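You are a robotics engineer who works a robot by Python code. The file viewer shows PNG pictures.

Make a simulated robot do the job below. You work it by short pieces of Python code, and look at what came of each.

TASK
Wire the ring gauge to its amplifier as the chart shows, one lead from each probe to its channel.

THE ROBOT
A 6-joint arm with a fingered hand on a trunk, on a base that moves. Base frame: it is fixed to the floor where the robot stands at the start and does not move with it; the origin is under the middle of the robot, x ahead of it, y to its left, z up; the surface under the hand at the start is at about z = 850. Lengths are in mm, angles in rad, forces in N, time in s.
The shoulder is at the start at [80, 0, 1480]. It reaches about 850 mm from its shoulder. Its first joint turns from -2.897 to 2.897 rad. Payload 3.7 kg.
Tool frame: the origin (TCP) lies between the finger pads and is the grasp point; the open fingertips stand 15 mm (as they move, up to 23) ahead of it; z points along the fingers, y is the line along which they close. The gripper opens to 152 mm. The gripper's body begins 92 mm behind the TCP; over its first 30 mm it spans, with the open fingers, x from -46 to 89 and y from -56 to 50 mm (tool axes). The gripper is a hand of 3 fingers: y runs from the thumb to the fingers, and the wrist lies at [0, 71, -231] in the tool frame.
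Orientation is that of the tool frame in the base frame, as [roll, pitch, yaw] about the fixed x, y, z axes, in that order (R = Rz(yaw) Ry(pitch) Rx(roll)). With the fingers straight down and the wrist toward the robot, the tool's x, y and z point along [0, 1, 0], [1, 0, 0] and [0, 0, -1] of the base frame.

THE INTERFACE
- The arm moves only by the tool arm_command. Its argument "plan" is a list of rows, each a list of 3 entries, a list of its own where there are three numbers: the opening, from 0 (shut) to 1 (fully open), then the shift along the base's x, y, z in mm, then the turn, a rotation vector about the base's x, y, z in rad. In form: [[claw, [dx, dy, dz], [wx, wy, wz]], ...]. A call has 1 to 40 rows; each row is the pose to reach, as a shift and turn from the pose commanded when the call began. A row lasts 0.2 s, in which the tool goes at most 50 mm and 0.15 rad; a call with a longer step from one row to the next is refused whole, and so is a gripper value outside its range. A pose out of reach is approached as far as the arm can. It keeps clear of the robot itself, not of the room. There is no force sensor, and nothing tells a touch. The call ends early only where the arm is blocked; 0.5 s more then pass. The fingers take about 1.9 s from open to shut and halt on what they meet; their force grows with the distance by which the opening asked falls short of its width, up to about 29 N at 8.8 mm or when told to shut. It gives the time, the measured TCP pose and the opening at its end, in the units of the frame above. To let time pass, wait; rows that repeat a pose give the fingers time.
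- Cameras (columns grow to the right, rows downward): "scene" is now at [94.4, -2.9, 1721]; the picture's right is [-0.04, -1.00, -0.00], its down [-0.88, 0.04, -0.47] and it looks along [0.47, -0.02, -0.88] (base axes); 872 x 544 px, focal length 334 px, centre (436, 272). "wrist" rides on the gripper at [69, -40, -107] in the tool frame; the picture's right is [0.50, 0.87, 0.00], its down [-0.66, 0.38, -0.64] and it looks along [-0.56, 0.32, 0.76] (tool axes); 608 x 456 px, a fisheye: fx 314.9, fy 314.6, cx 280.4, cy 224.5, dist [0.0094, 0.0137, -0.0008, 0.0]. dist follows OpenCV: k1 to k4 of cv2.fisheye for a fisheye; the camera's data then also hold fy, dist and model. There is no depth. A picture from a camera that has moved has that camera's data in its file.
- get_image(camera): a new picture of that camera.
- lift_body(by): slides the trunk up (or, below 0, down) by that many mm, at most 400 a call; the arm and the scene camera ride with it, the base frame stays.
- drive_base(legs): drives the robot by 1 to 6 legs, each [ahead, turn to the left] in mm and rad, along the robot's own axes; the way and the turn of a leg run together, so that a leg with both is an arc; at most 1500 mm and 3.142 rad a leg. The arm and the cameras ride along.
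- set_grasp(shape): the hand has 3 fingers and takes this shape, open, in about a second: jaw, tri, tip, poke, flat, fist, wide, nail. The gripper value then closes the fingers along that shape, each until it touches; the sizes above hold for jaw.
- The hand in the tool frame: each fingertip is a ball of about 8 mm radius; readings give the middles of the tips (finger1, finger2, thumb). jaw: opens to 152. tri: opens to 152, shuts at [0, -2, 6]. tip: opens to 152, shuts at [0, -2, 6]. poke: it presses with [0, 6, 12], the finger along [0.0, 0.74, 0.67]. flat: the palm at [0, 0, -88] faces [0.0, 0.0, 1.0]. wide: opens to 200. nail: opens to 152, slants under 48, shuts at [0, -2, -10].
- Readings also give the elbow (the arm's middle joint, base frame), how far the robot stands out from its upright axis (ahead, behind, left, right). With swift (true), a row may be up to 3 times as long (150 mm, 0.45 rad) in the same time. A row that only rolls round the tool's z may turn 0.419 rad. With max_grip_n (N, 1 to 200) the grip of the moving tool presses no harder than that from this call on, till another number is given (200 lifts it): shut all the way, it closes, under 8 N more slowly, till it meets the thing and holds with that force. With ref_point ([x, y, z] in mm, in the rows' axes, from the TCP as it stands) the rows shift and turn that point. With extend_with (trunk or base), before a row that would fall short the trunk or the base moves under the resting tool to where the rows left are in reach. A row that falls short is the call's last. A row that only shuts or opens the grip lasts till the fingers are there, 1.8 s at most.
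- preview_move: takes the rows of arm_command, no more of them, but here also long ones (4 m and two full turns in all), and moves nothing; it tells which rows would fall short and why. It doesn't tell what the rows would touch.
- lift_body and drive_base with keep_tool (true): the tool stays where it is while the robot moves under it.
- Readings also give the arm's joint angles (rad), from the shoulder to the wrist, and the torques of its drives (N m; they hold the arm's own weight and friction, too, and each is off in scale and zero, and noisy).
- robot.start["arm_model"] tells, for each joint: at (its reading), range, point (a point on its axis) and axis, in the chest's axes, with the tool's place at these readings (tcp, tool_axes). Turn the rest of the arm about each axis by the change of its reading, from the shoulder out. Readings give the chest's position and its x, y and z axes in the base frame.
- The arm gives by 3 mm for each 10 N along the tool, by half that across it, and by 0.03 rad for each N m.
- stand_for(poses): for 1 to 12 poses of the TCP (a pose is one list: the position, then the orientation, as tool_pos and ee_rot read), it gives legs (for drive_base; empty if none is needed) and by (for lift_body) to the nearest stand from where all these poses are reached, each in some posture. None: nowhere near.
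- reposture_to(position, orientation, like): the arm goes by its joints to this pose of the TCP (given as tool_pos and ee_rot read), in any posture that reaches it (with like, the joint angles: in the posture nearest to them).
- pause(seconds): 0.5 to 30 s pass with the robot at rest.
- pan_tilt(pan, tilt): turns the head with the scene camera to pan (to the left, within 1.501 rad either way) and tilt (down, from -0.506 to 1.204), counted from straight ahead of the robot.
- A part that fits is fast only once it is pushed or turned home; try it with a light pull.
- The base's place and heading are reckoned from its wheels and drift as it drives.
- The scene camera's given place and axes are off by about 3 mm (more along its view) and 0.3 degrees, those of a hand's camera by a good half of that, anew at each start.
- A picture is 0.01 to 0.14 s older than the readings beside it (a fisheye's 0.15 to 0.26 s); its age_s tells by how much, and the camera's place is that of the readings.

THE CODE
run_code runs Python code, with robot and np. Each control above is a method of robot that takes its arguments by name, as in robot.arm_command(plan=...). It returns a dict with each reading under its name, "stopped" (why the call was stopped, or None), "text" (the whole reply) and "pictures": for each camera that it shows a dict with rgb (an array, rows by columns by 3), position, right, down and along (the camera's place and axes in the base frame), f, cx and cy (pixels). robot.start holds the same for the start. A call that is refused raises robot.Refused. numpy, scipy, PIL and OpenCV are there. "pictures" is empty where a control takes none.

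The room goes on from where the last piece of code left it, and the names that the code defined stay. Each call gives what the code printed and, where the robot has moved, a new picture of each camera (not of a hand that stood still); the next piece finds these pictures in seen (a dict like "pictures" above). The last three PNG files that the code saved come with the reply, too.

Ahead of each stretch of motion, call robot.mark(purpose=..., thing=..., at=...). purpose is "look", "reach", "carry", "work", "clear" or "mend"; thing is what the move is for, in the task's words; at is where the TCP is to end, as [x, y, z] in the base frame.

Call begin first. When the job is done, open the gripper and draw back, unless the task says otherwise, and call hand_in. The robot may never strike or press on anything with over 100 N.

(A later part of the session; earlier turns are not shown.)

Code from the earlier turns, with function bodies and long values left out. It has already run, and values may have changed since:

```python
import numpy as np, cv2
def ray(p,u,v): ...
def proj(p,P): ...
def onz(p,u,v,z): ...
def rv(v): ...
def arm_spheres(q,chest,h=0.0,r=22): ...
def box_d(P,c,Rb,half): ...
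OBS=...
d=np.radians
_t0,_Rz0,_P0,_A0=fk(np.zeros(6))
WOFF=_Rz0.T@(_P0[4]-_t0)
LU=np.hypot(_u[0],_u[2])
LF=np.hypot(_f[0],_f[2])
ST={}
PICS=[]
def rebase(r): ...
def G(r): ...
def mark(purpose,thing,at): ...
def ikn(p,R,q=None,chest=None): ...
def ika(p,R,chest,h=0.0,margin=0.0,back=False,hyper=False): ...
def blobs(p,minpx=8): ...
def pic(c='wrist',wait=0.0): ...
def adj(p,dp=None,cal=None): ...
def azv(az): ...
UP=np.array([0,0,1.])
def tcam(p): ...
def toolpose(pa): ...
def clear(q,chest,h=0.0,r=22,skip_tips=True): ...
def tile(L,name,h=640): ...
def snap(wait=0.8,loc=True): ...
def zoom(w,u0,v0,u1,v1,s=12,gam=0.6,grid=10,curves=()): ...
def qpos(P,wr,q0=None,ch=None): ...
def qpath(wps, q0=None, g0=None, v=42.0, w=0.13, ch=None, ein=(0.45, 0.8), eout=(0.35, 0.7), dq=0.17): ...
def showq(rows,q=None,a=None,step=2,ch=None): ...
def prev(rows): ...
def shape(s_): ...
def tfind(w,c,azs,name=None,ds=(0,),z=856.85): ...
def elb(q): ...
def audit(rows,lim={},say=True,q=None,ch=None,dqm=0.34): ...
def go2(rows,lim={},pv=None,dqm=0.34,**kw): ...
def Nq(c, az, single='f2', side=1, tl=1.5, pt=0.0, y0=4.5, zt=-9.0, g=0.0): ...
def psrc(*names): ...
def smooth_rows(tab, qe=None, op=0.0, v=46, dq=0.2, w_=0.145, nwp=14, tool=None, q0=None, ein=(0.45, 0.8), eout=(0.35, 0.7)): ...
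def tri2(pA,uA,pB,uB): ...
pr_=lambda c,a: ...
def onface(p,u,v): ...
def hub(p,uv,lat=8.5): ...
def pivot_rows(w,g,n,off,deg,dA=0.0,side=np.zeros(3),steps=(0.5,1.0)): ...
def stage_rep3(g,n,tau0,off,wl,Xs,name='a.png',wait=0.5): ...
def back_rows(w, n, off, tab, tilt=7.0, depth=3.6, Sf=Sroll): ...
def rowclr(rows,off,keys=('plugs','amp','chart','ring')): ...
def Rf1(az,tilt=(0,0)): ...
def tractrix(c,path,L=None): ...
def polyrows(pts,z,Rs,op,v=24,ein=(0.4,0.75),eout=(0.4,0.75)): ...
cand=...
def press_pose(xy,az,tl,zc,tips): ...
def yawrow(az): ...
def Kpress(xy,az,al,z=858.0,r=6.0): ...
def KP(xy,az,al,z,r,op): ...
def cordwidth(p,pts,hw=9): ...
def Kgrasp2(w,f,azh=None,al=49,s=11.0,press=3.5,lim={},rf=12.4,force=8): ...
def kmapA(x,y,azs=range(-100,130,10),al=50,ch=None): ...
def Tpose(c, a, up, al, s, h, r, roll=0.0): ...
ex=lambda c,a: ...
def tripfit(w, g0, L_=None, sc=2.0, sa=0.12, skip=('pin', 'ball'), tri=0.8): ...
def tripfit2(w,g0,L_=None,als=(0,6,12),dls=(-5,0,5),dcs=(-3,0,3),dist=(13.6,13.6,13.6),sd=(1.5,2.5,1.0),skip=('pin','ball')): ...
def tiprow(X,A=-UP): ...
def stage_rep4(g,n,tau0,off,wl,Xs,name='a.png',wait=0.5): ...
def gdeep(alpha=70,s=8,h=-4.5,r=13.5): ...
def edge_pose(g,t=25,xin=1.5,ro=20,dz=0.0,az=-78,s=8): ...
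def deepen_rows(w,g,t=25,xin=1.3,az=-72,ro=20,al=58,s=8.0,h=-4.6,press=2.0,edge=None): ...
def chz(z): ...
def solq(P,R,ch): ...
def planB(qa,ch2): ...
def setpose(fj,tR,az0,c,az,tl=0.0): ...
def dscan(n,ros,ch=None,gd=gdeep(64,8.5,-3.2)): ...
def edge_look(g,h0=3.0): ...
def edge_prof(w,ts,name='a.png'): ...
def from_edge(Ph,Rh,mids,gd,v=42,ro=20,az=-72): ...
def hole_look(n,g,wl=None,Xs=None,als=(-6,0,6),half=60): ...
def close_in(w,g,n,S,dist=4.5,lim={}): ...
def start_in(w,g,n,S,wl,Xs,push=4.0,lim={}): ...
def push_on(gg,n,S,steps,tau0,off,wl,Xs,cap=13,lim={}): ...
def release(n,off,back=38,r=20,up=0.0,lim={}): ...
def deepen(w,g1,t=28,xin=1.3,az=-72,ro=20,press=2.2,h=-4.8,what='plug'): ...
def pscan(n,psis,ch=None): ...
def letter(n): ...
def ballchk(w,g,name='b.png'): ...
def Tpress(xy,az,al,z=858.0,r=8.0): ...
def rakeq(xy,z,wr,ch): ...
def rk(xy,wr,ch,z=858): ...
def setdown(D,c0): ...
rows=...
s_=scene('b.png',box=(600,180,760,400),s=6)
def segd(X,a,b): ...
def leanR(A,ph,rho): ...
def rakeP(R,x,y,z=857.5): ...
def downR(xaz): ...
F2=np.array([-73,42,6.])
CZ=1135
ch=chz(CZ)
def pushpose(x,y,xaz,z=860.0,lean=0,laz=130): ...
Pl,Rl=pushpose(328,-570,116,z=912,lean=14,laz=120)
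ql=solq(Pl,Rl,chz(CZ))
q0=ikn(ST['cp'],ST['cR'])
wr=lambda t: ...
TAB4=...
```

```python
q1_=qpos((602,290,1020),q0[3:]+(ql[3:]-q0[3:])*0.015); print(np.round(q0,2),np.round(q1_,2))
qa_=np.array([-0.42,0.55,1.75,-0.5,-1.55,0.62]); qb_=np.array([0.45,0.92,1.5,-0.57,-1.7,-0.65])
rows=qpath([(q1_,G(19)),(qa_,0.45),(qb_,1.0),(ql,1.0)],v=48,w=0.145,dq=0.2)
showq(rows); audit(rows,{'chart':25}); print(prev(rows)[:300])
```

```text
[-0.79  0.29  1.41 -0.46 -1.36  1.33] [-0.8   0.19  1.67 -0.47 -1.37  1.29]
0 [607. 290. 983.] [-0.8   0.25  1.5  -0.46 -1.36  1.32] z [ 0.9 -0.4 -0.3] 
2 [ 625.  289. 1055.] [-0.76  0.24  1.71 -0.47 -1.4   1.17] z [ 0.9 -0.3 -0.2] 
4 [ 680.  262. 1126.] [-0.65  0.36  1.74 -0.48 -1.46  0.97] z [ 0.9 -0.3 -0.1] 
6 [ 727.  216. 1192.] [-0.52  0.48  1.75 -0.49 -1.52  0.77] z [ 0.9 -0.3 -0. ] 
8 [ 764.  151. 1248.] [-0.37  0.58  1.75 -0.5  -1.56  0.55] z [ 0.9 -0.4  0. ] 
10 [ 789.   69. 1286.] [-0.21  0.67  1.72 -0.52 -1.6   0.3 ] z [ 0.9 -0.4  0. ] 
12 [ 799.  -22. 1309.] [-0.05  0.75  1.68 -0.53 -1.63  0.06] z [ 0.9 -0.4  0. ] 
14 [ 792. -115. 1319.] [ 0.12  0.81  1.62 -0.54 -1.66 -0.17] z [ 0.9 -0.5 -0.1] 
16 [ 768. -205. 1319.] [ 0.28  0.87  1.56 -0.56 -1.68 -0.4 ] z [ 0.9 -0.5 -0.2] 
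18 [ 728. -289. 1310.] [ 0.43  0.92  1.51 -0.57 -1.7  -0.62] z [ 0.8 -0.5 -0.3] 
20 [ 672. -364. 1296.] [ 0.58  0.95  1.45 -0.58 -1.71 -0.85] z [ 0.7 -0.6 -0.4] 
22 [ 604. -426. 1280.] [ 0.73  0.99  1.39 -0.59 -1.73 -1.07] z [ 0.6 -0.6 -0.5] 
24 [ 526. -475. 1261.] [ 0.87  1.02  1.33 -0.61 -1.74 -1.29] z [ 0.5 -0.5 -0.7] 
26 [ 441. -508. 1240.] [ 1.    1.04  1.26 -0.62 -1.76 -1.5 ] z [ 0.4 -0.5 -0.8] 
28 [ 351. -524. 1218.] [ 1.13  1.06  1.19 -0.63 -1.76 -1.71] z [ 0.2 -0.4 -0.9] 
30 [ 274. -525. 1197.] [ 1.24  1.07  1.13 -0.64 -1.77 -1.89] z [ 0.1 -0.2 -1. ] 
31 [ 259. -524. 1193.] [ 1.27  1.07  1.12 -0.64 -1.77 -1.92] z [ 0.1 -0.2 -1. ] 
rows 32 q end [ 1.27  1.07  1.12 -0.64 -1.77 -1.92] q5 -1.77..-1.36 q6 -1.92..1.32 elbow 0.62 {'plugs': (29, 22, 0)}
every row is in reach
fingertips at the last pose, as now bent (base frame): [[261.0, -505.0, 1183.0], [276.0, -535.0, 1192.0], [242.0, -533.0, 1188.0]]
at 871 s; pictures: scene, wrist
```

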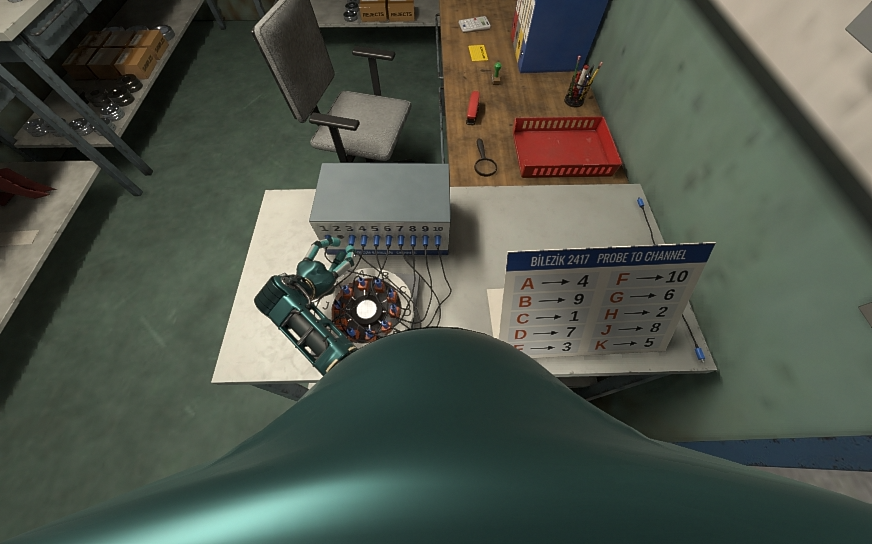

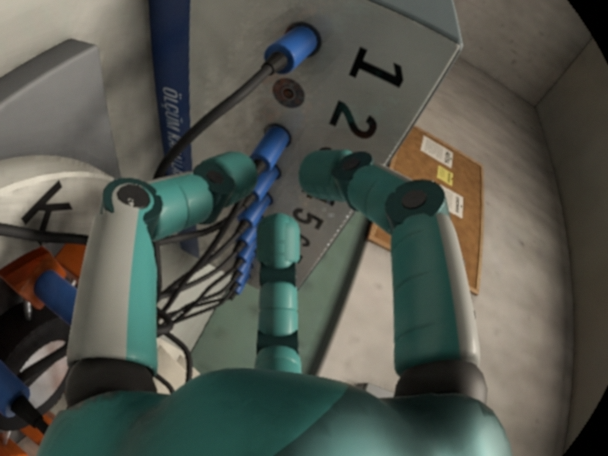

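```python
q1_=qpos((600,290,1020),q0[3:]+(ql[3:]-q0[3:])*0.015)
qa_=np.array([-0.42,0.16,1.95,-0.5,-1.55,0.62]); qb_=np.array([0.45,0.52,1.85,-0.57,-1.7,-0.65])
rows=qpath([(q1_,G(19)),(qa_,0.45),(qb_,1.0),(ql,1.0)],v=48,w=0.145,dq=0.2)
showq(rows,step=3); audit(rows,{'chart':40,'wall':30})
mark('reach',"last lead's plug by the wall",Pl)
go2(rows,{'chart':40,'wall':30},max_grip_n=29); shape('nail')
sA=pic('scene',wait=0.3); wA=pic(wait=0.3); print(ST['p'],ST['cp'])
```

```text
0 [606. 291. 983.] [-0.8   0.25  1.5  -0.46 -1.36  1.33] z [ 0.9 -0.4 -0.3] 
3 [ 627.  235. 1079.] [-0.67  0.17  1.86 -0.48 -1.45  1.01] z [ 0.9 -0.3 -0.2] 
6 [ 657.   97. 1098.] [-0.34  0.17  1.95 -0.51 -1.57  0.49] z [ 0.9 -0.4 -0.2] 
9 [ 678.  -42. 1122.] [-0.01  0.27  1.92 -0.53 -1.64  0.  ] z [ 0.9 -0.4 -0.2] 
12 [ 668. -179. 1166.] [ 0.29  0.43  1.88 -0.56 -1.68 -0.41] z [ 0.8 -0.5 -0.3] 
15 [ 614. -307. 1198.] [ 0.56  0.58  1.82 -0.58 -1.71 -0.81] z [ 0.7 -0.6 -0.4] 
18 [ 522. -417. 1200.] [ 0.81  0.73  1.66 -0.6  -1.74 -1.2 ] z [ 0.6 -0.6 -0.6] 
21 [ 401. -493. 1192.] [ 1.04  0.89  1.42 -0.62 -1.76 -1.57] z [ 0.3 -0.5 -0.8] 
24 [ 275. -523. 1192.] [ 1.24  1.05  1.16 -0.64 -1.77 -1.88] z [ 0.1 -0.2 -1. ] 
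25 [ 259. -524. 1193.] [ 1.27  1.07  1.12 -0.64 -1.77 -1.92] z [ 0.1 -0.2 -1. ] 
rows 26 q end [ 1.27  1.07  1.12 -0.64 -1.77 -1.92] q5 -1.77..-1.36 q6 -1.92..1.33 elbow 0.56 {}
Traceback (most recent call last):
  File "code625", line 4, in <module>
    showq(rows,step=3); audit(rows,{'chart':40,'wall':30})
                        ~~~~~^^^^^^^^^^^^^^^^^^^^^^^^^^^^^
  File "code195", line 15, in audit
    if bad: raise RuntimeError('audit: '+'; '.join(bad))
            ^^^^^^^^^^^^^^^^^^^^^^^^^^^^^^^^^^^^^^^^^^^^
RuntimeError: audit: chart (34, 17, 20)
at 871 s; pictures: none, as the robot has not moved
```

```python
qb_=np.array([0.45,0.58,1.85,-0.57,-1.7,-0.65])
rows=qpath([(q1_,G(19)),(qa_,0.45),(qb_,1.0),(ql,1.0)],v=48,w=0.145,dq=0.2)
mark('reach',"last lead's plug by the wall",Pl)
go2(rows,{'chart':40,'wall':30},max_grip_n=29); shape('nail')
sA=pic('scene',wait=0.3); wA=pic(wait=0.3); print(ST['p'],ST['cp'])
```

```text
rows 27 q end [ 1.27  1.07  1.12 -0.64 -1.77 -1.92] q5 -1.77..-1.36 q6 -1.92..1.33 elbow 0.56 {}
[ 258.8 -523.6 1194.4] [ 258.65 -523.58 1192.79]
at 878 s; pictures: scene, wrist
```

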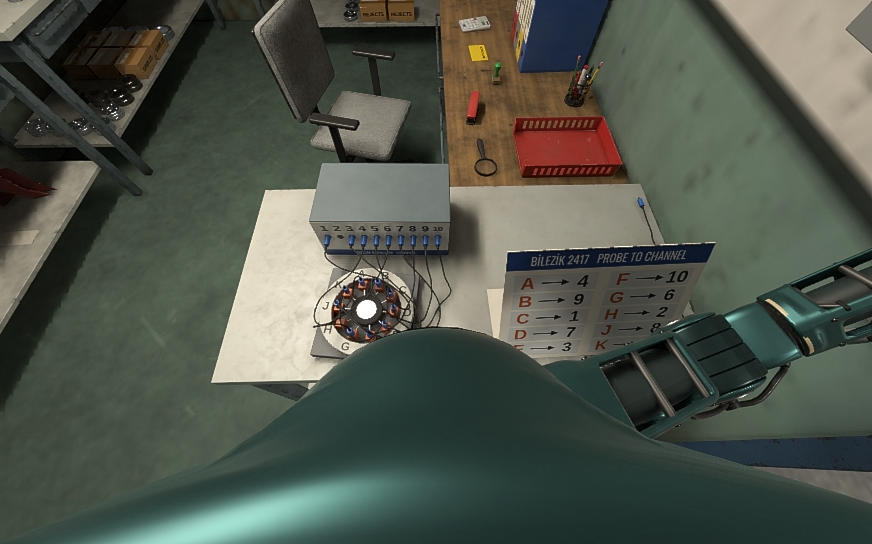

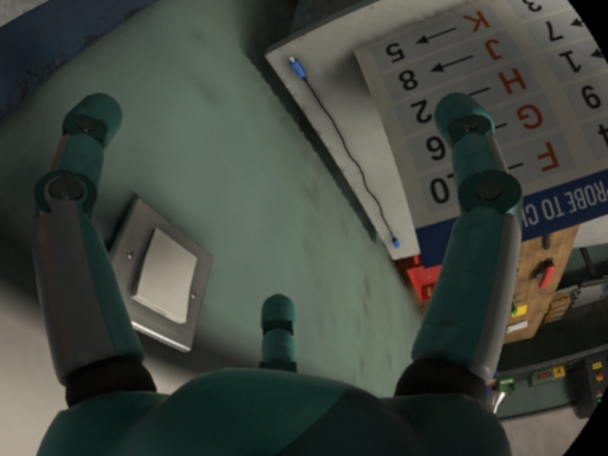

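```python
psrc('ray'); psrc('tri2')
def onwall(p,u,v,y0=-620):
    r_=ray(p,u,v); r_=r_[1] if isinstance(r_,tuple) else r_; o=p['position']; n=np.array([0.042,1,0]); t=((np.array([350,y0,0])-o)@n)/(r_@n); return o+t*r_
print(wA['position'])
for uv in [(138,197),(213,257),(190,351),(125,328),(157,228),(197,256),(186,322),(132,294)]: print(uv,np.round(onwall(wA,*uv)))
for uv in [(266,53),(393,259),(330,165),(299,68),(353,50),(396,243)]: print(uv,np.round(onz(wA,*uv,850 if uv not in ((299,68),(396,243)) else 856.85),1))
zoom(wA,220,0,440,280,s=4,gam=0.7,grid=20).save('a.png')
```

```text
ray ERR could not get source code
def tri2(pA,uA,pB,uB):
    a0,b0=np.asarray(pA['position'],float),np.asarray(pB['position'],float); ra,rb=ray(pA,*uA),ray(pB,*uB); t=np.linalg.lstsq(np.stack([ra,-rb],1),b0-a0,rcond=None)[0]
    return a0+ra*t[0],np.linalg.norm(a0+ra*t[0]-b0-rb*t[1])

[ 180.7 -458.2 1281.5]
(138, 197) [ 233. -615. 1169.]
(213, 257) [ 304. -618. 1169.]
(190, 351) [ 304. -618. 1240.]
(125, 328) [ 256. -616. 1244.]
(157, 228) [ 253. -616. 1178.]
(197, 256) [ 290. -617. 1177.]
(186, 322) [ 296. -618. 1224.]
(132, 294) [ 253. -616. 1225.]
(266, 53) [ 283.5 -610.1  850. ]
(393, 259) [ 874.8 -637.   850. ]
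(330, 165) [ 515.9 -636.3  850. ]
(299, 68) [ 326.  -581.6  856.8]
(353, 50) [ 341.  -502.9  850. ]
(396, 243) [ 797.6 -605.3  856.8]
at 878 s; pictures: a.png
```

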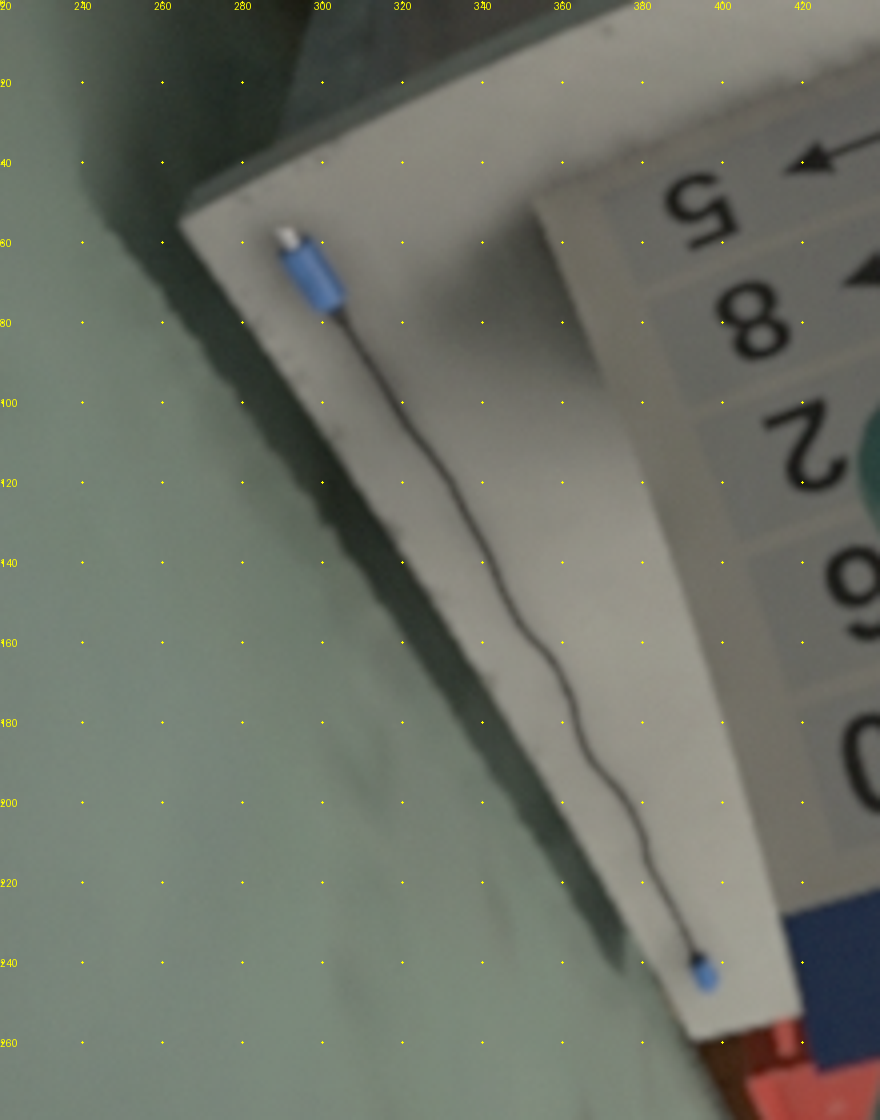

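```python
OBS['switch']=(np.array([275,-626,1200.]),OBS['wall'][1],np.array([52,20,50.]))
q=ikn(ST['cp'],ST['cR'])
for dz in (0,50,100,150,200,250,293): 
    c_=clear(q,chz(ST['chest'][2]-dz),ST['h'],r=84); print(dz,{k:c_[k] for k in ('wall','switch','chart','table')})
r=robot.lift_body(by=-293); rebase(r); print(r['stopped'],ST['chest'],ST['p'],ST['cp'])
w=snap(loc=False); sB=pic('scene',wait=0.1)
```

```text
0 {'wall': (44, 27), 'switch': (30, 27), 'chart': (183, 27), 'table': (358, 19)}
50 {'wall': (44, 27), 'switch': (30, 27), 'chart': (160, 27), 'table': (308, 19)}
100 {'wall': (44, 27), 'switch': (42, 29), 'chart': (138, 27), 'table': (258, 19)}
150 {'wall': (44, 27), 'switch': (55, 32), 'chart': (117, 27), 'table': (209, 19)}
200 {'wall': (44, 27), 'switch': (65, 32), 'chart': (97, 27), 'table': (160, 19)}
250 {'wall': (44, 27), 'switch': (85, 33), 'chart': (80, 27), 'table': (111, 19)}
293 {'wall': (44, 27), 'switch': (107, 16), 'chart': (65, 17), 'table': (71, 19)}
t 882.5 p [258.4, -524.0, 902.3] e [3.123, 0.241, 2.021] gap 151.3 tips [[72.9, 41.7, 5.7], [-73.1, 42.9, 6.6], [-0.6, -85.8, 5.0]] 
  q [1.271, 1.063, 0.0, 1.131, -0.644, -1.775, -1.932] tau [0.32, 19.97, -0.72, 5.5, -0.65, 0.53, 0.13] chest [63.8, 84.1, 1138.4] stop None
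None [  63.8   84.1 1138.4] [ 258.4 -524.   902.3] [ 258.4 -524.   902.3]
at 882 s; pictures: scene, wrist
```

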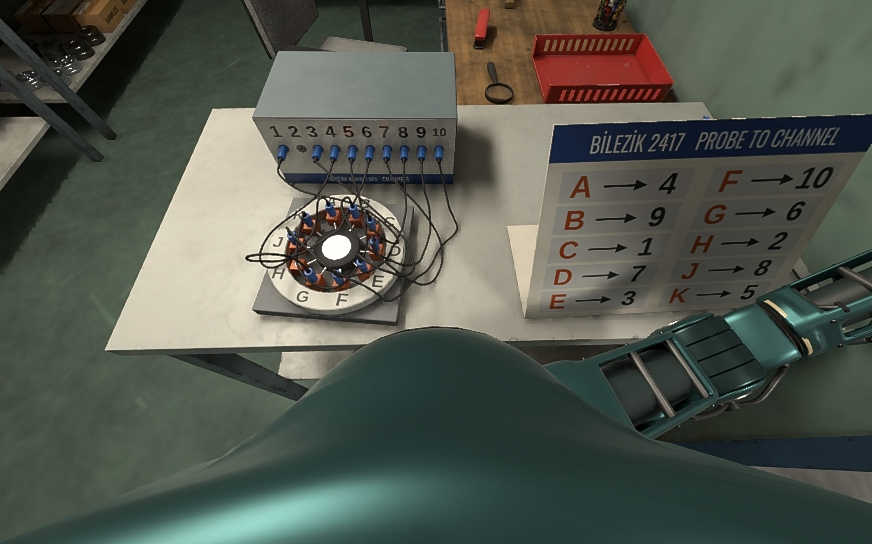

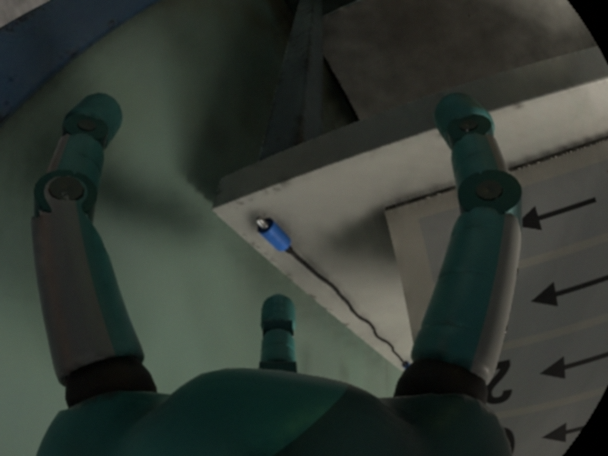

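```python
L_=[]; c=onz(adj(w),276,238,856.85); print(c)
f=tfind(w,c[:2],(168,175,182),L_,ds=(-3,0,3)); print(f); 
pa=adj(w); tp,tR=toolpose(pa); print('tips',np.round(w['tips']@tR.T+tp,1),'cmd-tool',ST['cp']-tp)
print('corner',tri2(wA,(264.5,55),w,(213,209)),'chart corner',tri2(wA,(352,49.5),w,(385,210)))
for uv in [(213,209),(300,177),(400,140),(550,96),(385,210),(300,283)]: print(uv,np.round(onz(pa,*uv,850),1))
L_.append(zoom(w,140,90,340,290,s=4,gam=0.55,grid=20)); tile(L_,'a.png',h=700)
```

```text
[ 330.08 -580.72  856.85]
{'c': array([ 325.6 , -579.35,  856.85]), 'a': array([-1.  ,  0.06,  0.  ]), 'n': 71, 'inl': 61.511950328888204, 'rms': 0.33, 'az': 176.52842470271128, 'sd': array([0.2, 0.7])}
tips [[ 265.2 -441.6  881.4]
 [ 328.4 -568.8  915.4]
 [ 181.9 -561.9  897.6]] cmd-tool [ 0.34 -1.5  -1.39]
corner (array([ 286.12, -615.53,  845.02]), np.float64(3.4585343392969214)) chart corner (array([ 338.95, -503.52,  851.96]), np.float64(3.767075831770492))
(213, 209) [ 286.4 -608.4  850. ]
(300, 177) [ 290.2 -535.1  850. ]
(400, 140) [ 291.6 -469.6  850. ]
(550, 96) [ 297.4 -376.9  850. ]
(385, 210) [ 344.3 -498.8  850. ]
(300, 283) [ 412.  -610.3  850. ]
at 882 s; pictures: a.png
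```

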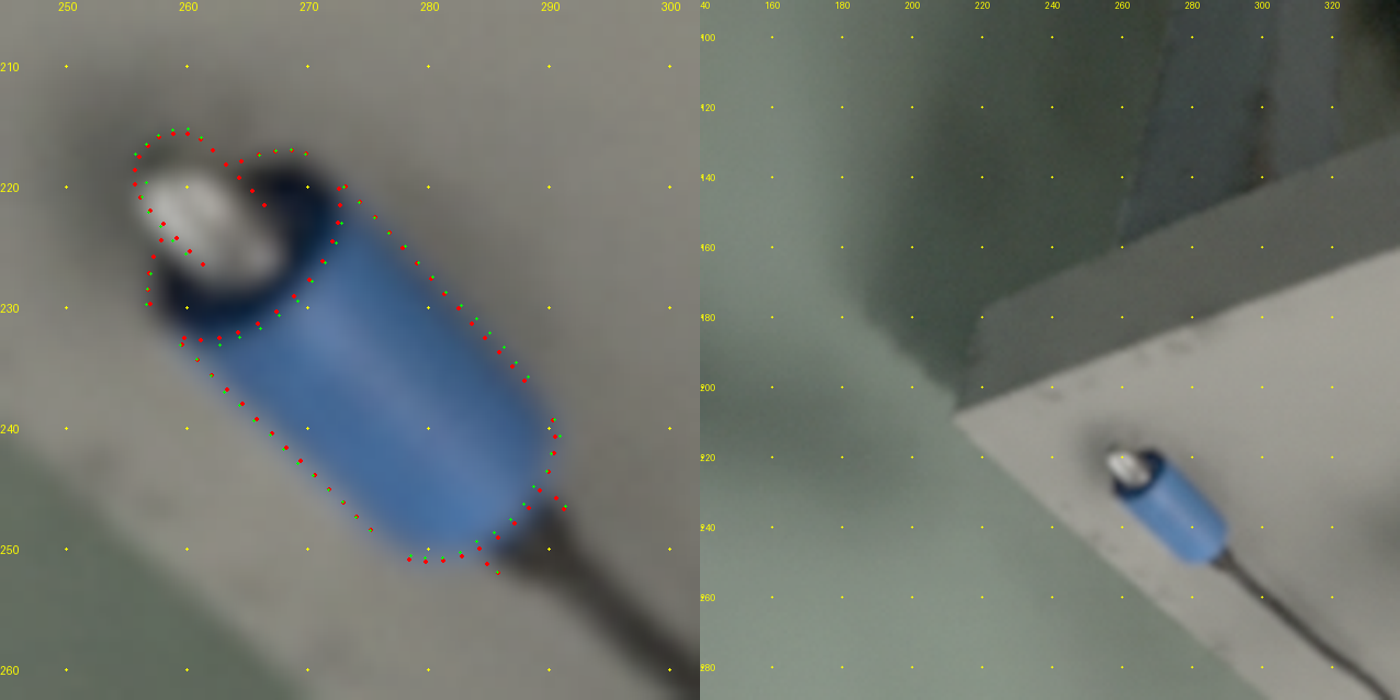

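```python
tipf2=w['tips'][1]; off=ST['cp']-tp; Rc=ST['cR'].copy(); Tn=tp+tR@tipf2; dT=ST['cp']-Tn
pts=[(328.5,-583,908),(329,-595,892),(329,-598.5,873),(329,-598.5,861.5),(329,-594,861),(329,-586.5,861),(329,-579,861),(329,-572.5,861),(329,-567.5,861),(329,-564.5,861)]
rows=[(np.array(p_)+dT,Rc,1.0) for p_ in pts]
audit(rows,{'chart':20,'wall':10,'table':0})
mark('reach',"last lead's plug by the wall",rows[3][0]); go2(rows[:4],{'chart':20,'wall':10,'table':0})
w1=snap(loc=False); L_=[]; f1_=tfind(w1,f['c'][:2],(f['az'],),L_,ds=(-3,0,3)); tp,tR=toolpose(adj(w1)); print(f1_,'tip',tp+tR@w1['tips'][1]); tile(L_,'a.png',h=500)
```

```text
rows 10 q end [ 1.27  0.96  1.13 -0.63 -1.7  -1.87] q5 -1.71..-1.56 q6 -1.89..-1.78 elbow 1.38 {'wall': (14, 27, 2), 'table': (29, 19, 3)}
rows 4 q end [ 1.28  1.1   0.83 -0.62 -1.56 -1.78] q5 -1.71..-1.56 q6 -1.89..-1.78 elbow 1.52 {'wall': (14, 27, 2), 'table': (29, 19, 3)}
{'c': array([ 322.51, -576.92,  856.84]), 'a': array([-1.  ,  0.06,  0.  ]), 'n': 56, 'inl': 35.916505763233495, 'rms': 0.52, 'az': 176.47426758534846, 'sd': array([0.3, 0.9])} tip [ 329.77 -598.75  859.99]
at 884 s; pictures: scene, wrist, a.png
```

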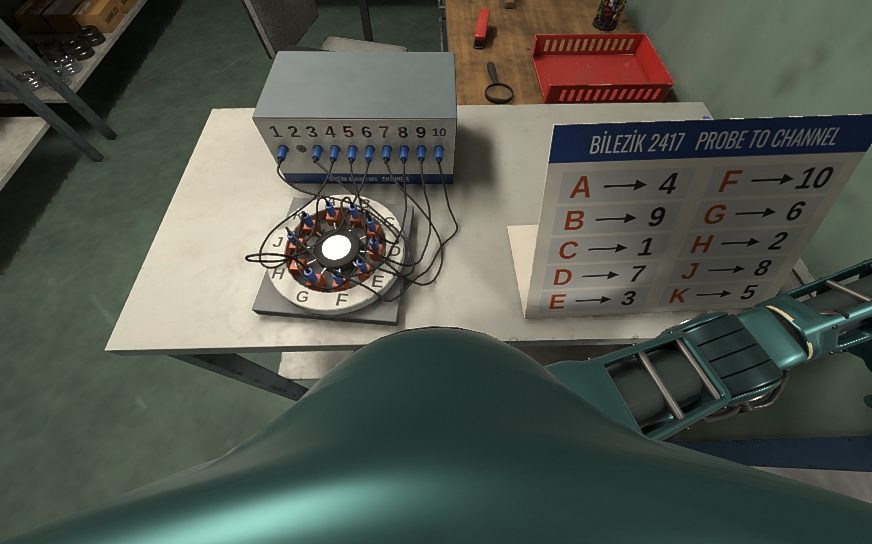

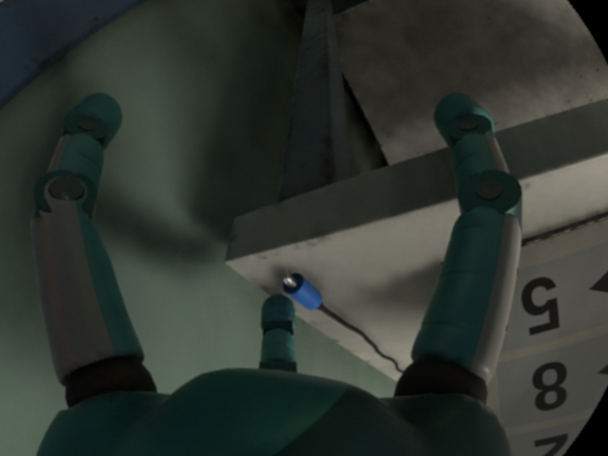

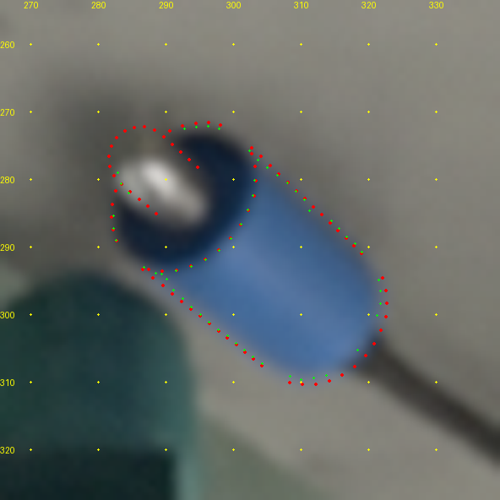

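```python
pA,pB=adj(w),adj(w1)
X,e=tri2(pA,proj(pA,f['c']),pB,proj(pB,f1_['c'])); print('plug',X,e)
print('corner',tri2(pA,(212.3,208.5),pB,(225.5,262.3)))
for z_ in (856.85,854,851,848):
    c_=onz(pB,*proj(pB,f1_['c']),z_); fa=tfind(w1,c_[:2],(176.5,),None,ds=(0,),z=z_); c_=onz(pA,*proj(pA,f['c']),z_); fb=tfind(w,c_[:2],(176.5,),None,ds=(0,),z=z_); print(z_,fa['c'],fa['rms'],fa['n'],'|',fb['c'],fb['rms'],fb['n'])
```

```text
plug [ 329.54 -582.69  853.21] 1.1828177069209524
corner (array([ 287.73, -611.37,  847.26]), np.float64(0.8994055714231513))
856.85 [ 322.15 -576.9   856.84] 0.59 60 | [ 325.6  -579.35  856.85] 0.33 71
854 [ 327.25 -580.24  854.  ] 0.36 60 | [ 328.71 -581.97  854.  ] 0.43 72
851 [ 332.7  -583.62  851.  ] 0.57 61 | [ 332.19 -584.76  851.  ] 0.54 68
848 [ 338.1  -586.59  848.  ] 0.57 46 | [ 335.89 -587.98  848.  ] 0.66 63
at 884 s; pictures: none, as the robot has not moved
```

```python
ZP=853.8
Tn=tp+tR@w1['tips'][1]; dT=ST['cp']-Tn
pts=[(331,-597.5,857.5),(331.5,-591,857),(331.5,-583.5,857),(331.5,-576.5,857),(331.5,-571,857),(331.5,-567.5,857),(331.5,-566,857)]
rows=[(np.array(p_)+dT,Rc,1.0) for p_ in pts]
mark('work',"last lead's plug: roll it away from the wall",rows[-1][0]); go2(rows,{'chart':20,'wall':10,'table':-3})
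w2=snap(loc=False); pa=adj(w2); tp,tR=toolpose(pa); print('tip',tp+tR@w2['tips'][1]); o=[(onz(pa,*c_,ZP),a_,c_) for c_,a_ in blobs(pa,25)]; print(o)
zoom(w2,230,230,370,350,s=6,gam=0.6).save('a.png')
```

```text
rows 7 q end [ 1.26  0.97  1.11 -0.63 -1.69 -1.86] q5 -1.69..-1.56 q6 -1.86..-1.78 elbow 1.39 {'wall': (15, 27, 0), 'table': (26, 19, 0)}
tip [ 330.65 -566.35  856.27]
[(array([ 336.37, -554.81,  853.8 ]), np.int32(596), array([299.76, 303.66]))]
at 885 s; pictures: scene, wrist, a.png
```

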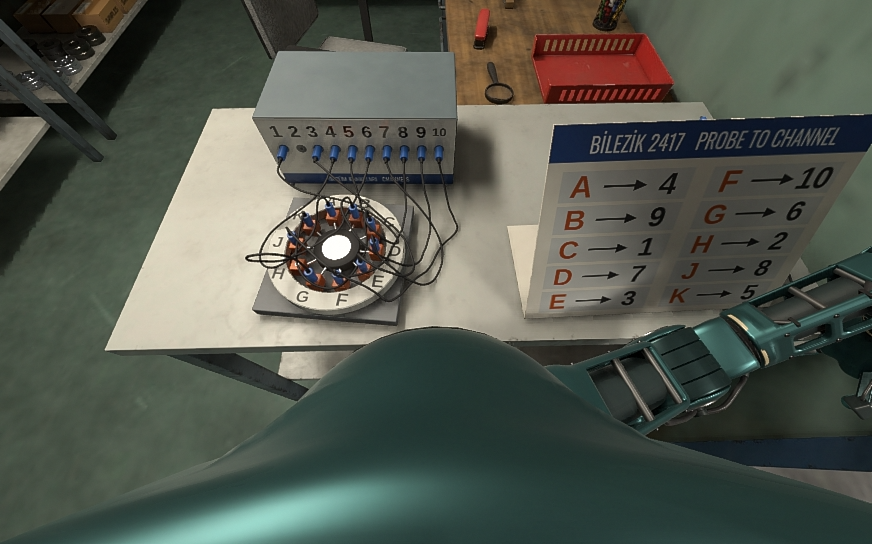

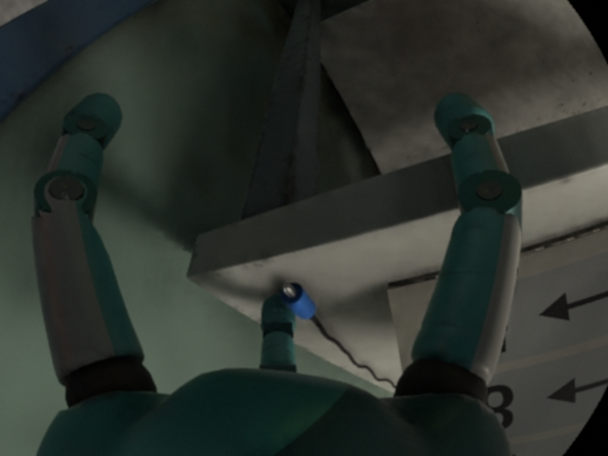

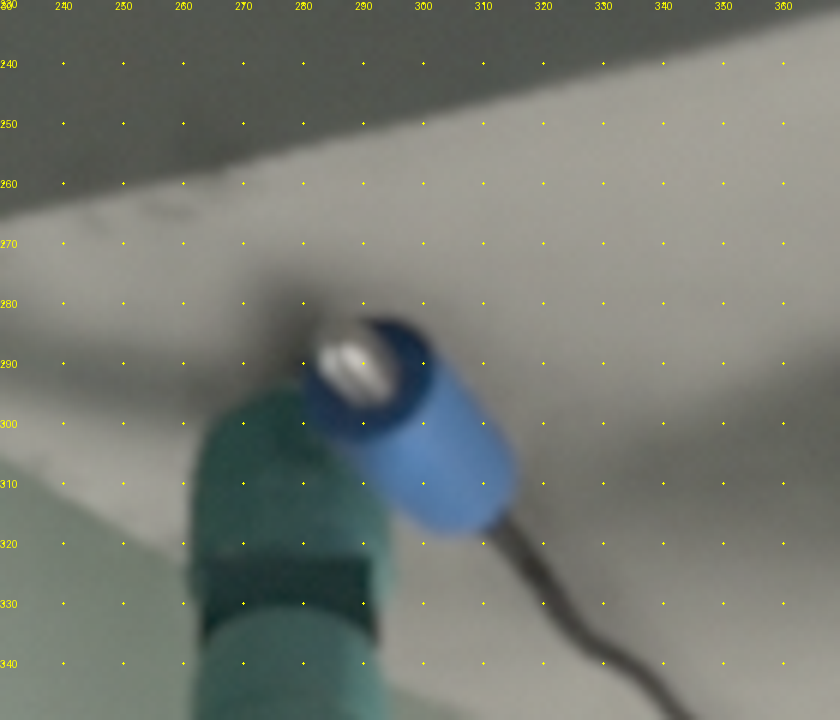

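```python
L_=[]; f=tfind(w2,(330,-551),(155,163,171),L_,ds=(-3,0,3),z=ZP); print(f); tile(L_,'a.png',h=420)
print('chart corner',onz(pa,388,284,ZP-6.85+2))
for daz in (0,-6):
  for tl in (2,4):
    P,R,_=Nq(f['c'],f['az']+daz,'th',1,tl,y0=3.9); q=solq(P,R,ST['chest']); print(daz,tl,np.round(P),np.round(q,2),{k:v for k,v in clear(q,ST['chest'],ST['h'],r=22).items() if k in('wall','chart','switch')})
print(G(22),G(20.5),G(24))
```

```text
{'c': array([ 332.88, -553.42,  853.8 ]), 'a': array([-0.98,  0.22,  0.  ]), 'n': 50, 'inl': 44.21562409339596, 'rms': 0.46, 'az': 167.22384047919704, 'sd': array([0.4, 0.7])}
chart corner [ 343.42 -498.75  848.95]
0 2 [ 334. -550.  845.] [ 1.19  1.19  0.61 -0.41 -1.19 -2.53] {'chart': (19, 32), 'wall': (9, 24), 'switch': (109, 15)}
0 4 [ 334. -550.  845.] [ 1.18  1.15  0.71 -0.42 -1.21 -2.54] {'chart': (16, 32), 'wall': (10, 24), 'switch': (115, 15)}
-6 2 [ 334. -550.  845.] [ 1.18  1.24  0.51 -0.48 -1.19 -2.39] {'chart': (19, 32), 'wall': (10, 24), 'switch': (108, 15)}
-6 4 [ 334. -550.  845.] [ 1.17  1.19  0.62 -0.5  -1.22 -2.4 ] {'chart': (15, 32), 'wall': (11, 24), 'switch': (115, 15)}
0.18421052631578946 0.16447368421052633 0.21052631578947367
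at 885 s; pictures: a.png
```

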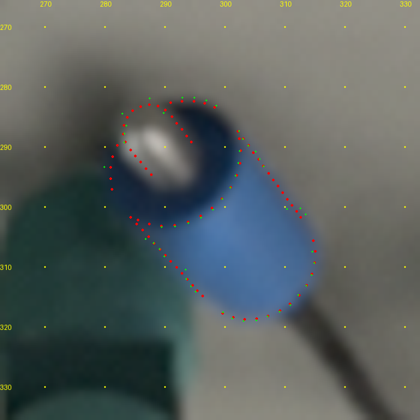

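```python
idx=[(i,np.round(p['tips'][2],1)) for i,p in enumerate(PICS) if 'tips' in p and p['rgb'].shape[1]==608 and p['tips'][2][2]<-3]
print(idx[-14:])
ims=[]
cand=[i for i,t in idx if -26<t[1]<-17]; i1=cand[-1]; i2=[i for i,t in idx if t[1]>-17][-1]
for i in (i1,i2):
    p=PICS[i]; tc=tcam(p); cv=[]
    for y_ in (-50,-60,-70,-80): cv.append((proj(tc,np.array([[0,y_,z_] for z_ in np.linspace(-80,-10,15)])),(0,255,0) if y_!=-70 else (255,0,0)))
    for z_ in (-60,-40,-20): cv.append((proj(tc,np.array([[0,y_,z_] for y_ in np.linspace(-85,-20,15)])),(255,255,0)))
    ims.append(zoom(p,0,90,300,400,s=3,gam=0.6,curves=cv,grid=50)); print(i,p['tips'])
tile(ims,'a.png',h=800)
```

```text
[(192, array([  0.6, -17.1, -10.2])), (323, array([ -0.8, -20.6,  -9.9])), (324, array([  0. , -17.6,  -9.6])), (325, array([  0.2, -17.5,  -8.9])), (351, array([ -0.3, -21.9, -12.1])), (353, array([ -0.3, -20.8, -10.8])), (354, array([  0.1, -17.8,  -9.9])), (356, array([  0.1, -17.8,  -9.9])), (357, array([  0.1, -17.8,  -9.9])), (390, array([  0.1, -23. ,  -9.2])), (391, array([  0.2, -17.8,  -9.3])), (392, array([ -0.1, -17. ,  -9.8])), (393, array([ -0.1, -17. ,  -9.8])), (396, array([ -0.1, -17. ,  -9.8]))]
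Traceback (most recent call last):
  File "code634", line 4, in <module>
    cand=[i for i,t in idx if -26<t[1]<-17]; i1=cand[-1]; i2=[i for i,t in idx if t[1]>-17][-1]
                                                             ~~~~~~~~~~~~~~~~~~~~~~~~~~~~~~^^^^
IndexError: list index out of range
at 885 s; pictures: none, as the robot has not moved
```

```python
ims=[]
for i in (390,392):
    p=PICS[i]; tc=tcam(p); cv=[]
    for y_ in (-50,-60,-70,-80): cv.append((proj(tc,np.array([[0,y_,z_] for z_ in np.linspace(-80,-10,15)])),(0,255,0) if y_!=-70 else (255,0,0)))
    for z_ in (-60,-40,-20): cv.append((proj(tc,np.array([[0,y_,z_] for y_ in np.linspace(-85,-20,15)])),(255,255,0)))
    ims.append(zoom(p,0,90,300,400,s=3,gam=0.6,curves=cv,grid=50)); print(i,p['tips'])
tile(ims,'a.png',h=800)
```

```text
390 [[ 18.1  11.8 -10.5]
 [-19.   10.7  -9.7]
 [  0.1 -23.   -9.2]]
392 [[ 14.6   9.  -11.1]
 [-14.6   8.6  -9.9]
 [ -0.1 -17.   -9.8]]
at 885 s; pictures: a.png
```

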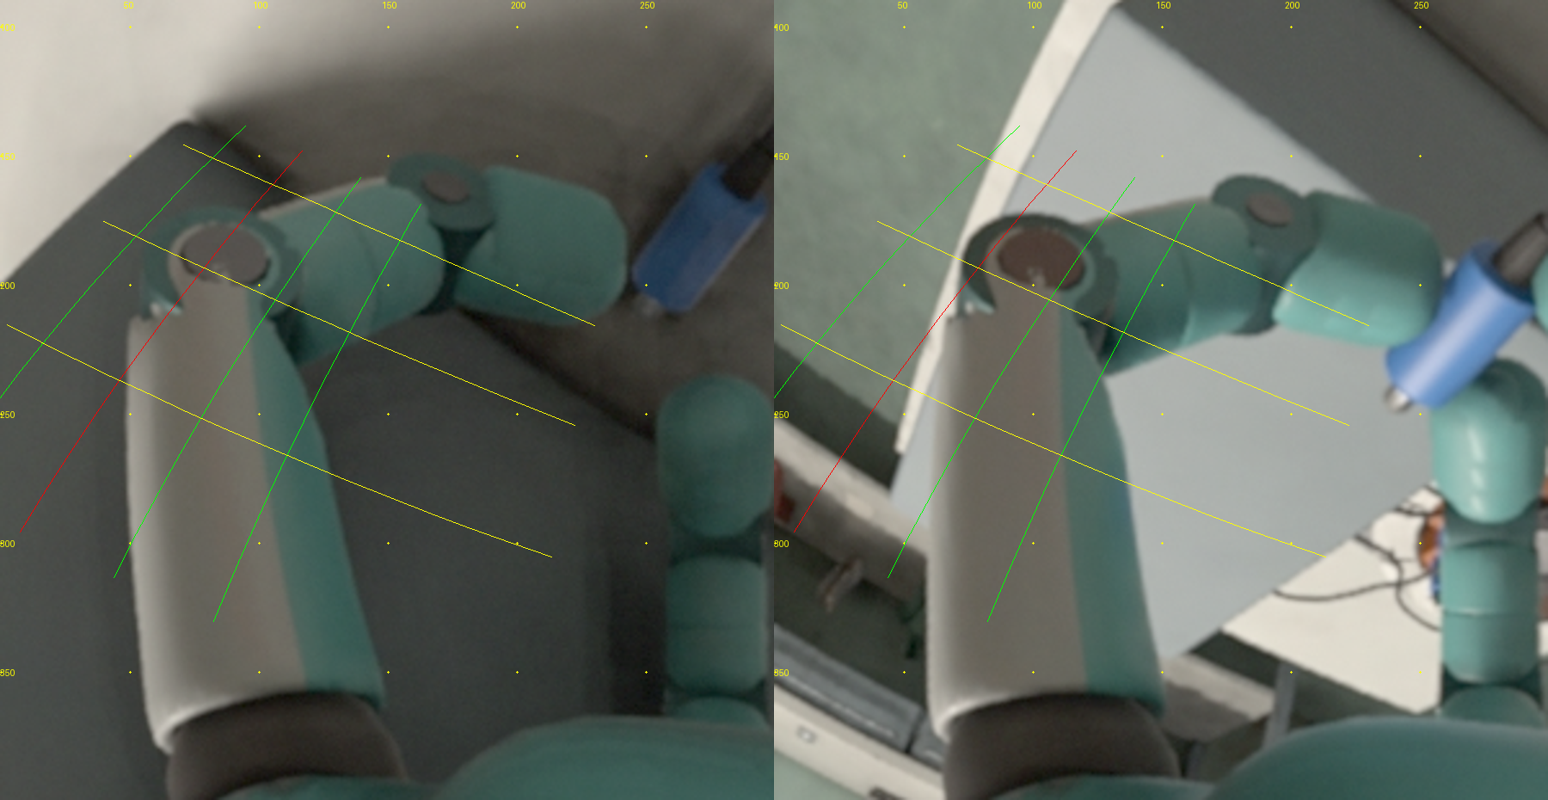

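```python
from scipy import ndimage as ni
def wallimg(p,y0,xs,zs):
    X,Z=np.meshgrid(xs,zs); Pw=np.stack([X,y0-0.042*(X-350),Z],-1).reshape(-1,3); uv=proj(p,Pw); I=np.log(p['rgb'].astype(float).mean(2)+5)
    return ni.map_coordinates(I,[uv[:,1],uv[:,0]],order=1,mode='nearest').reshape(X.shape)
def sweep(pa_,pb_,xs,zs):
    o=[]
    for y0 in range(-660,-606,3):
        A,B=[wallimg(p,y0,xs,zs) for p in (pa_,pb_)]; A,B=[ni.gaussian_filter(I,1.2)-ni.gaussian_filter(I,7) for I in (A,B)]; o.append((y0,round(float(np.corrcoef(A.ravel(),B.ravel())[0,1]),2)))
    print(max(o,key=lambda t:t[1]),o)
sweep(s_,sB,np.arange(760,1050,4.),np.arange(1020,1200,4.))
sweep(s_,wA,np.arange(480,800,4.),np.arange(900,1060,4.))
sweep(wA,w,np.arange(150,260,3.),np.arange(700,860,3.))
from PIL import Image
xs,zs=np.arange(100,1050,2.),np.arange(1300,650,-2.)
ims=[np.exp(wallimg(p,-632,xs,zs)) for p in (s_,wA,w)]; Image.fromarray(np.clip(np.vstack([I/np.median(I)*110 for I in ims]),0,255).astype(np.uint8)).save('a.png')
```

```text
(-660, 0.25) [(-660, 0.25), (-657, 0.25), (-654, 0.24), (-651, 0.24), (-648, 0.2), (-645, 0.18), (-642, 0.13), (-639, 0.09), (-636, 0.06), (-633, 0.03), (-630, 0.01), (-627, -0.0), (-624, -0.02), (-621, -0.03), (-618, -0.03), (-615, -0.05), (-612, -0.05), (-609, -0.06)]
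(-627, 0.22) [(-660, 0.18), (-657, 0.14), (-654, 0.08), (-651, 0.02), (-648, -0.01), (-645, -0.01), (-642, 0.02), (-639, 0.07), (-636, 0.13), (-633, 0.18), (-630, 0.21), (-627, 0.22), (-624, 0.2), (-621, 0.1), (-618, 0.0), (-615, -0.02), (-612, -0.03), (-609, -0.03)]
(-618, 0.45) [(-660, 0.22), (-657, 0.24), (-654, 0.27), (-651, 0.3), (-648, 0.32), (-645, 0.32), (-642, 0.33), (-639, 0.35), (-636, 0.38), (-633, 0.41), (-630, 0.42), (-627, 0.43), (-624, 0.44), (-621, 0.44), (-618, 0.45), (-615, 0.45), (-612, 0.44), (-609, 0.43)]
at 885 s; pictures: a.png
```

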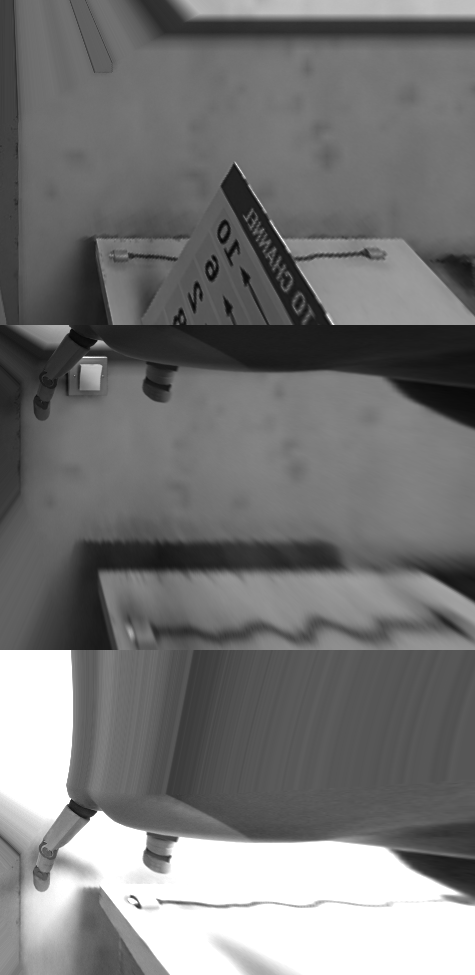

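```python
sweep(s_,wA,np.arange(200,470,4.),np.arange(900,1090,4.))
sweep(s_,wA,np.arange(640,950,4.),np.arange(1000,1190,4.))
sweep(s_,wA,np.arange(100,200,2.),np.arange(960,1080,4.))
sweep(s_,sB,np.arange(950,1150,4.),np.arange(950,1100,4.))
print(np.round(proj(sB,[(950,-657,950),(1150,-665,1100),(950,-657,1100),(1150,-665,950)])))
```

```text
(-660, 0.79) [(-660, 0.79), (-657, 0.76), (-654, 0.73), (-651, 0.69), (-648, 0.62), (-645, 0.52), (-642, 0.42), (-639, 0.34), (-636, 0.28), (-633, 0.23), (-630, 0.21), (-627, 0.18), (-624, 0.15), (-621, 0.14), (-618, 0.24), (-615, 0.34), (-612, 0.41), (-609, 0.43)]
(-660, 0.9) [(-660, 0.9), (-657, 0.81), (-654, 0.56), (-651, 0.22), (-648, 0.01), (-645, -0.01), (-642, 0.0), (-639, 0.03), (-636, 0.03), (-633, 0.0), (-630, -0.04), (-627, -0.08), (-624, -0.11), (-621, -0.14), (-618, -0.16), (-615, -0.17), (-612, -0.15), (-609, -0.12)]
(-660, 0.94) [(-660, 0.94), (-657, 0.94), (-654, 0.92), (-651, 0.89), (-648, 0.84), (-645, 0.78), (-642, 0.71), (-639, 0.63), (-636, 0.56), (-633, 0.47), (-630, 0.42), (-627, 0.36), (-624, 0.31), (-621, 0.26), (-618, 0.22), (-615, 0.17), (-612, 0.14), (-609, 0.08)]
(-645, 0.41) [(-660, 0.21), (-657, 0.23), (-654, 0.29), (-651, 0.34), (-648, 0.39), (-645, 0.41), (-642, 0.41), (-639, 0.4), (-636, 0.37), (-633, 0.34), (-630, 0.31), (-627, 0.29), (-624, 0.27), (-621, 0.26), (-618, 0.26), (-615, 0.27), (-612, 0.27), (-609, 0.27)]
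[[730.  42.]
 [743. -82.]
 [791. -42.]
 [696.  -1.]]
at 885 s; pictures: none, as the robot has not moved
```

```python
def sweep(pa_,pb_,xs,zs,ys=range(-690,-636,3)):
    o=[]
    for y0 in ys:
        A,B=[wallimg(p,y0,xs,zs) for p in (pa_,pb_)]; A,B=[ni.gaussian_filter(I,1.2)-ni.gaussian_filter(I,7) for I in (A,B)]; o.append((y0,round(float(np.corrcoef(A.ravel(),B.ravel())[0,1]),2)))
    print(max(o,key=lambda t:t[1]),o)
sweep(s_,wA,np.arange(200,470,4.),np.arange(870,1060,4.))
sweep(s_,wA,np.arange(680,980,4.),np.arange(980,1170,4.))
sweep(s_,wA,np.arange(100,200,2.),np.arange(930,1050,4.))
for uv in [(138,197),(213,257),(190,351),(125,328)]: print(uv,np.round(onwall(wA,*uv,y0=-655)))
```

```text
(-666, 0.85) [(-690, 0.39), (-687, 0.46), (-684, 0.53), (-681, 0.61), (-678, 0.67), (-675, 0.73), (-672, 0.78), (-669, 0.83), (-666, 0.85), (-663, 0.85), (-660, 0.83), (-657, 0.81), (-654, 0.75), (-651, 0.68), (-648, 0.6), (-645, 0.54), (-642, 0.5), (-639, 0.46)]
(-660, 0.95) [(-690, 0.02), (-687, -0.04), (-684, -0.09), (-681, -0.14), (-678, -0.14), (-675, -0.08), (-672, 0.08), (-669, 0.32), (-666, 0.6), (-663, 0.84), (-660, 0.95), (-657, 0.85), (-654, 0.55), (-651, 0.15), (-648, 0.0), (-645, -0.02), (-642, -0.01), (-639, 0.01)]
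(-660, 0.93) [(-690, 0.51), (-687, 0.56), (-684, 0.61), (-681, 0.66), (-678, 0.72), (-675, 0.76), (-672, 0.81), (-669, 0.86), (-666, 0.89), (-663, 0.92), (-660, 0.93), (-657, 0.92), (-654, 0.9), (-651, 0.86), (-648, 0.81), (-645, 0.76), (-642, 0.69), (-639, 0.6)]
(138, 197) [ 244. -651. 1144.]
(213, 257) [ 332. -654. 1144.]
(190, 351) [ 332. -654. 1231.]
(125, 328) [ 273. -652. 1236.]
at 885 s; pictures: none, as the robot has not moved
```

```python
OBS['wall']=(np.array([500,-763.,1000.]),OBS['wall'][1],OBS['wall'][2]); OBS['switch']=(np.array([292,-655,1188.]),OBS['wall'][1],np.array([55,22,52.]))
c=np.array([331.5,-552.8,ZP]); az=167
Pn,Rn,_=Nq(c,az,'th',1,1.5,y0=3.9); qn=solq(Pn+UP*24,Rn,ST['chest'])
Pa,Ra=ST['cp'].copy(),ST['cR'].copy(); qa=ikn(Pa,Ra); pre=[(Pa+[0,-3,5],Ra,1.0),(Pa+[0,-4,26],Ra,1.0)]
qb=ikn(pre[-1][0],Ra,qa); qm=qpos((290,-535,893),qb[3:]+(qn[3:]-qb[3:])*0.45)
rows=pre+qpath([(qm,0.6),(qn,G(22))],q0=qb,g0=1.0,v=30,w=0.12,ein=(0.9,))
showq(rows,step=1); audit(rows,{'chart':16,'table':-3})
q=qa
for P,R,op in rows:
    q=ikn(P,R,q); S=arm_spheres(q,ST['chest'],ST['h'],8+76*op); print(np.round(S[[17,22,27],:3]).ravel(),round(op,2))
```

```text
0 [ 261. -524.  850.] [ 1.27  0.98  1.1  -0.63 -1.69 -1.86] z [ 0.1 -0.2 -1. ] 
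1 [ 261. -525.  871.] [ 1.27  1.02  1.1  -0.64 -1.72 -1.88] z [ 0.1 -0.2 -1. ] 
2 [ 267. -527.  877.] [ 1.26  0.98  1.2  -0.62 -1.68 -1.94] z [ 0.1 -0.3 -1. ] 
3 [ 273. -529.  883.] [ 1.26  0.94  1.28 -0.59 -1.63 -2.02] z [ 0.2 -0.3 -0.9] 
4 [ 280. -531.  888.] [ 1.25  0.92  1.34 -0.56 -1.58 -2.09] z [ 0.2 -0.3 -0.9] 
5 [ 289. -534.  892.] [ 1.24  0.91  1.36 -0.53 -1.52 -2.17] z [ 0.2 -0.3 -0.9] 
6 [ 298. -539.  894.] [ 1.23  0.92  1.33 -0.5  -1.46 -2.25] z [ 0.2 -0.3 -0.9] 
7 [ 307. -546.  892.] [ 1.22  0.96  1.24 -0.47 -1.41 -2.33] z [ 0.1 -0.3 -1. ] 
8 [ 316. -553.  886.] [ 1.22  1.02  1.11 -0.45 -1.36 -2.4 ] z [ 0.1 -0.2 -1. ] 
9 [ 324. -556.  880.] [ 1.21  1.09  0.96 -0.43 -1.32 -2.46] z [ 0.1 -0.2 -1. ] 
10 [ 329. -555.  874.] [ 1.2   1.15  0.8  -0.41 -1.28 -2.51] z [ 0.  -0.1 -1. ] 
11 [ 331. -552.  870.] [ 1.2   1.2   0.69 -0.4  -1.26 -2.54] z [ 0. -0. -1.] 
12 [ 332. -549.  869.] [ 1.19  1.22  0.64 -0.39 -1.25 -2.55] z [-0. -0. -1.] 
rows 13 q end [ 1.19  1.22  0.64 -0.39 -1.25 -2.55] q5 -1.72..-1.25 q6 -2.55..-1.86 elbow 1.33 {'chart': (19, 29, 12), 'table': (29, 19, 0)}
[ 268. -443.  828.  186. -562.  843.  330. -570.  863.] 1.0
[ 268. -444.  849.  186. -563.  864.  330. -571.  884.] 1.0
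[ 268. -453.  851.  200. -569.  872.  334. -565.  890.] 0.92
[ 268. -463.  856.  217. -573.  881.  338. -557.  896.] 0.83
[ 270. -475.  861.  234. -575.  889.  341. -550.  899.] 0.73
[ 273. -487.  867.  253. -576.  894.  343. -545.  899.] 0.62
[ 280. -500.  872.  270. -579.  897.  346. -544.  897.] 0.53
[ 288. -514.  873.  287. -583.  894.  349. -547.  891.] 0.44
[ 297. -526.  872.  302. -586.  887.  352. -550.  884.] 0.36
[ 305. -534.  869.  314. -585.  878.  354. -551.  876.] 0.3
[ 311. -536.  866.  322. -580.  871.  355. -549.  869.] 0.24
[ 315. -536.  864.  326. -574.  866.  354. -545.  864.] 0.2
[ 316. -534.  863.  327. -571.  863.  353. -543.  863.] 0.18
at 885 s; pictures: none, as the robot has not moved
```

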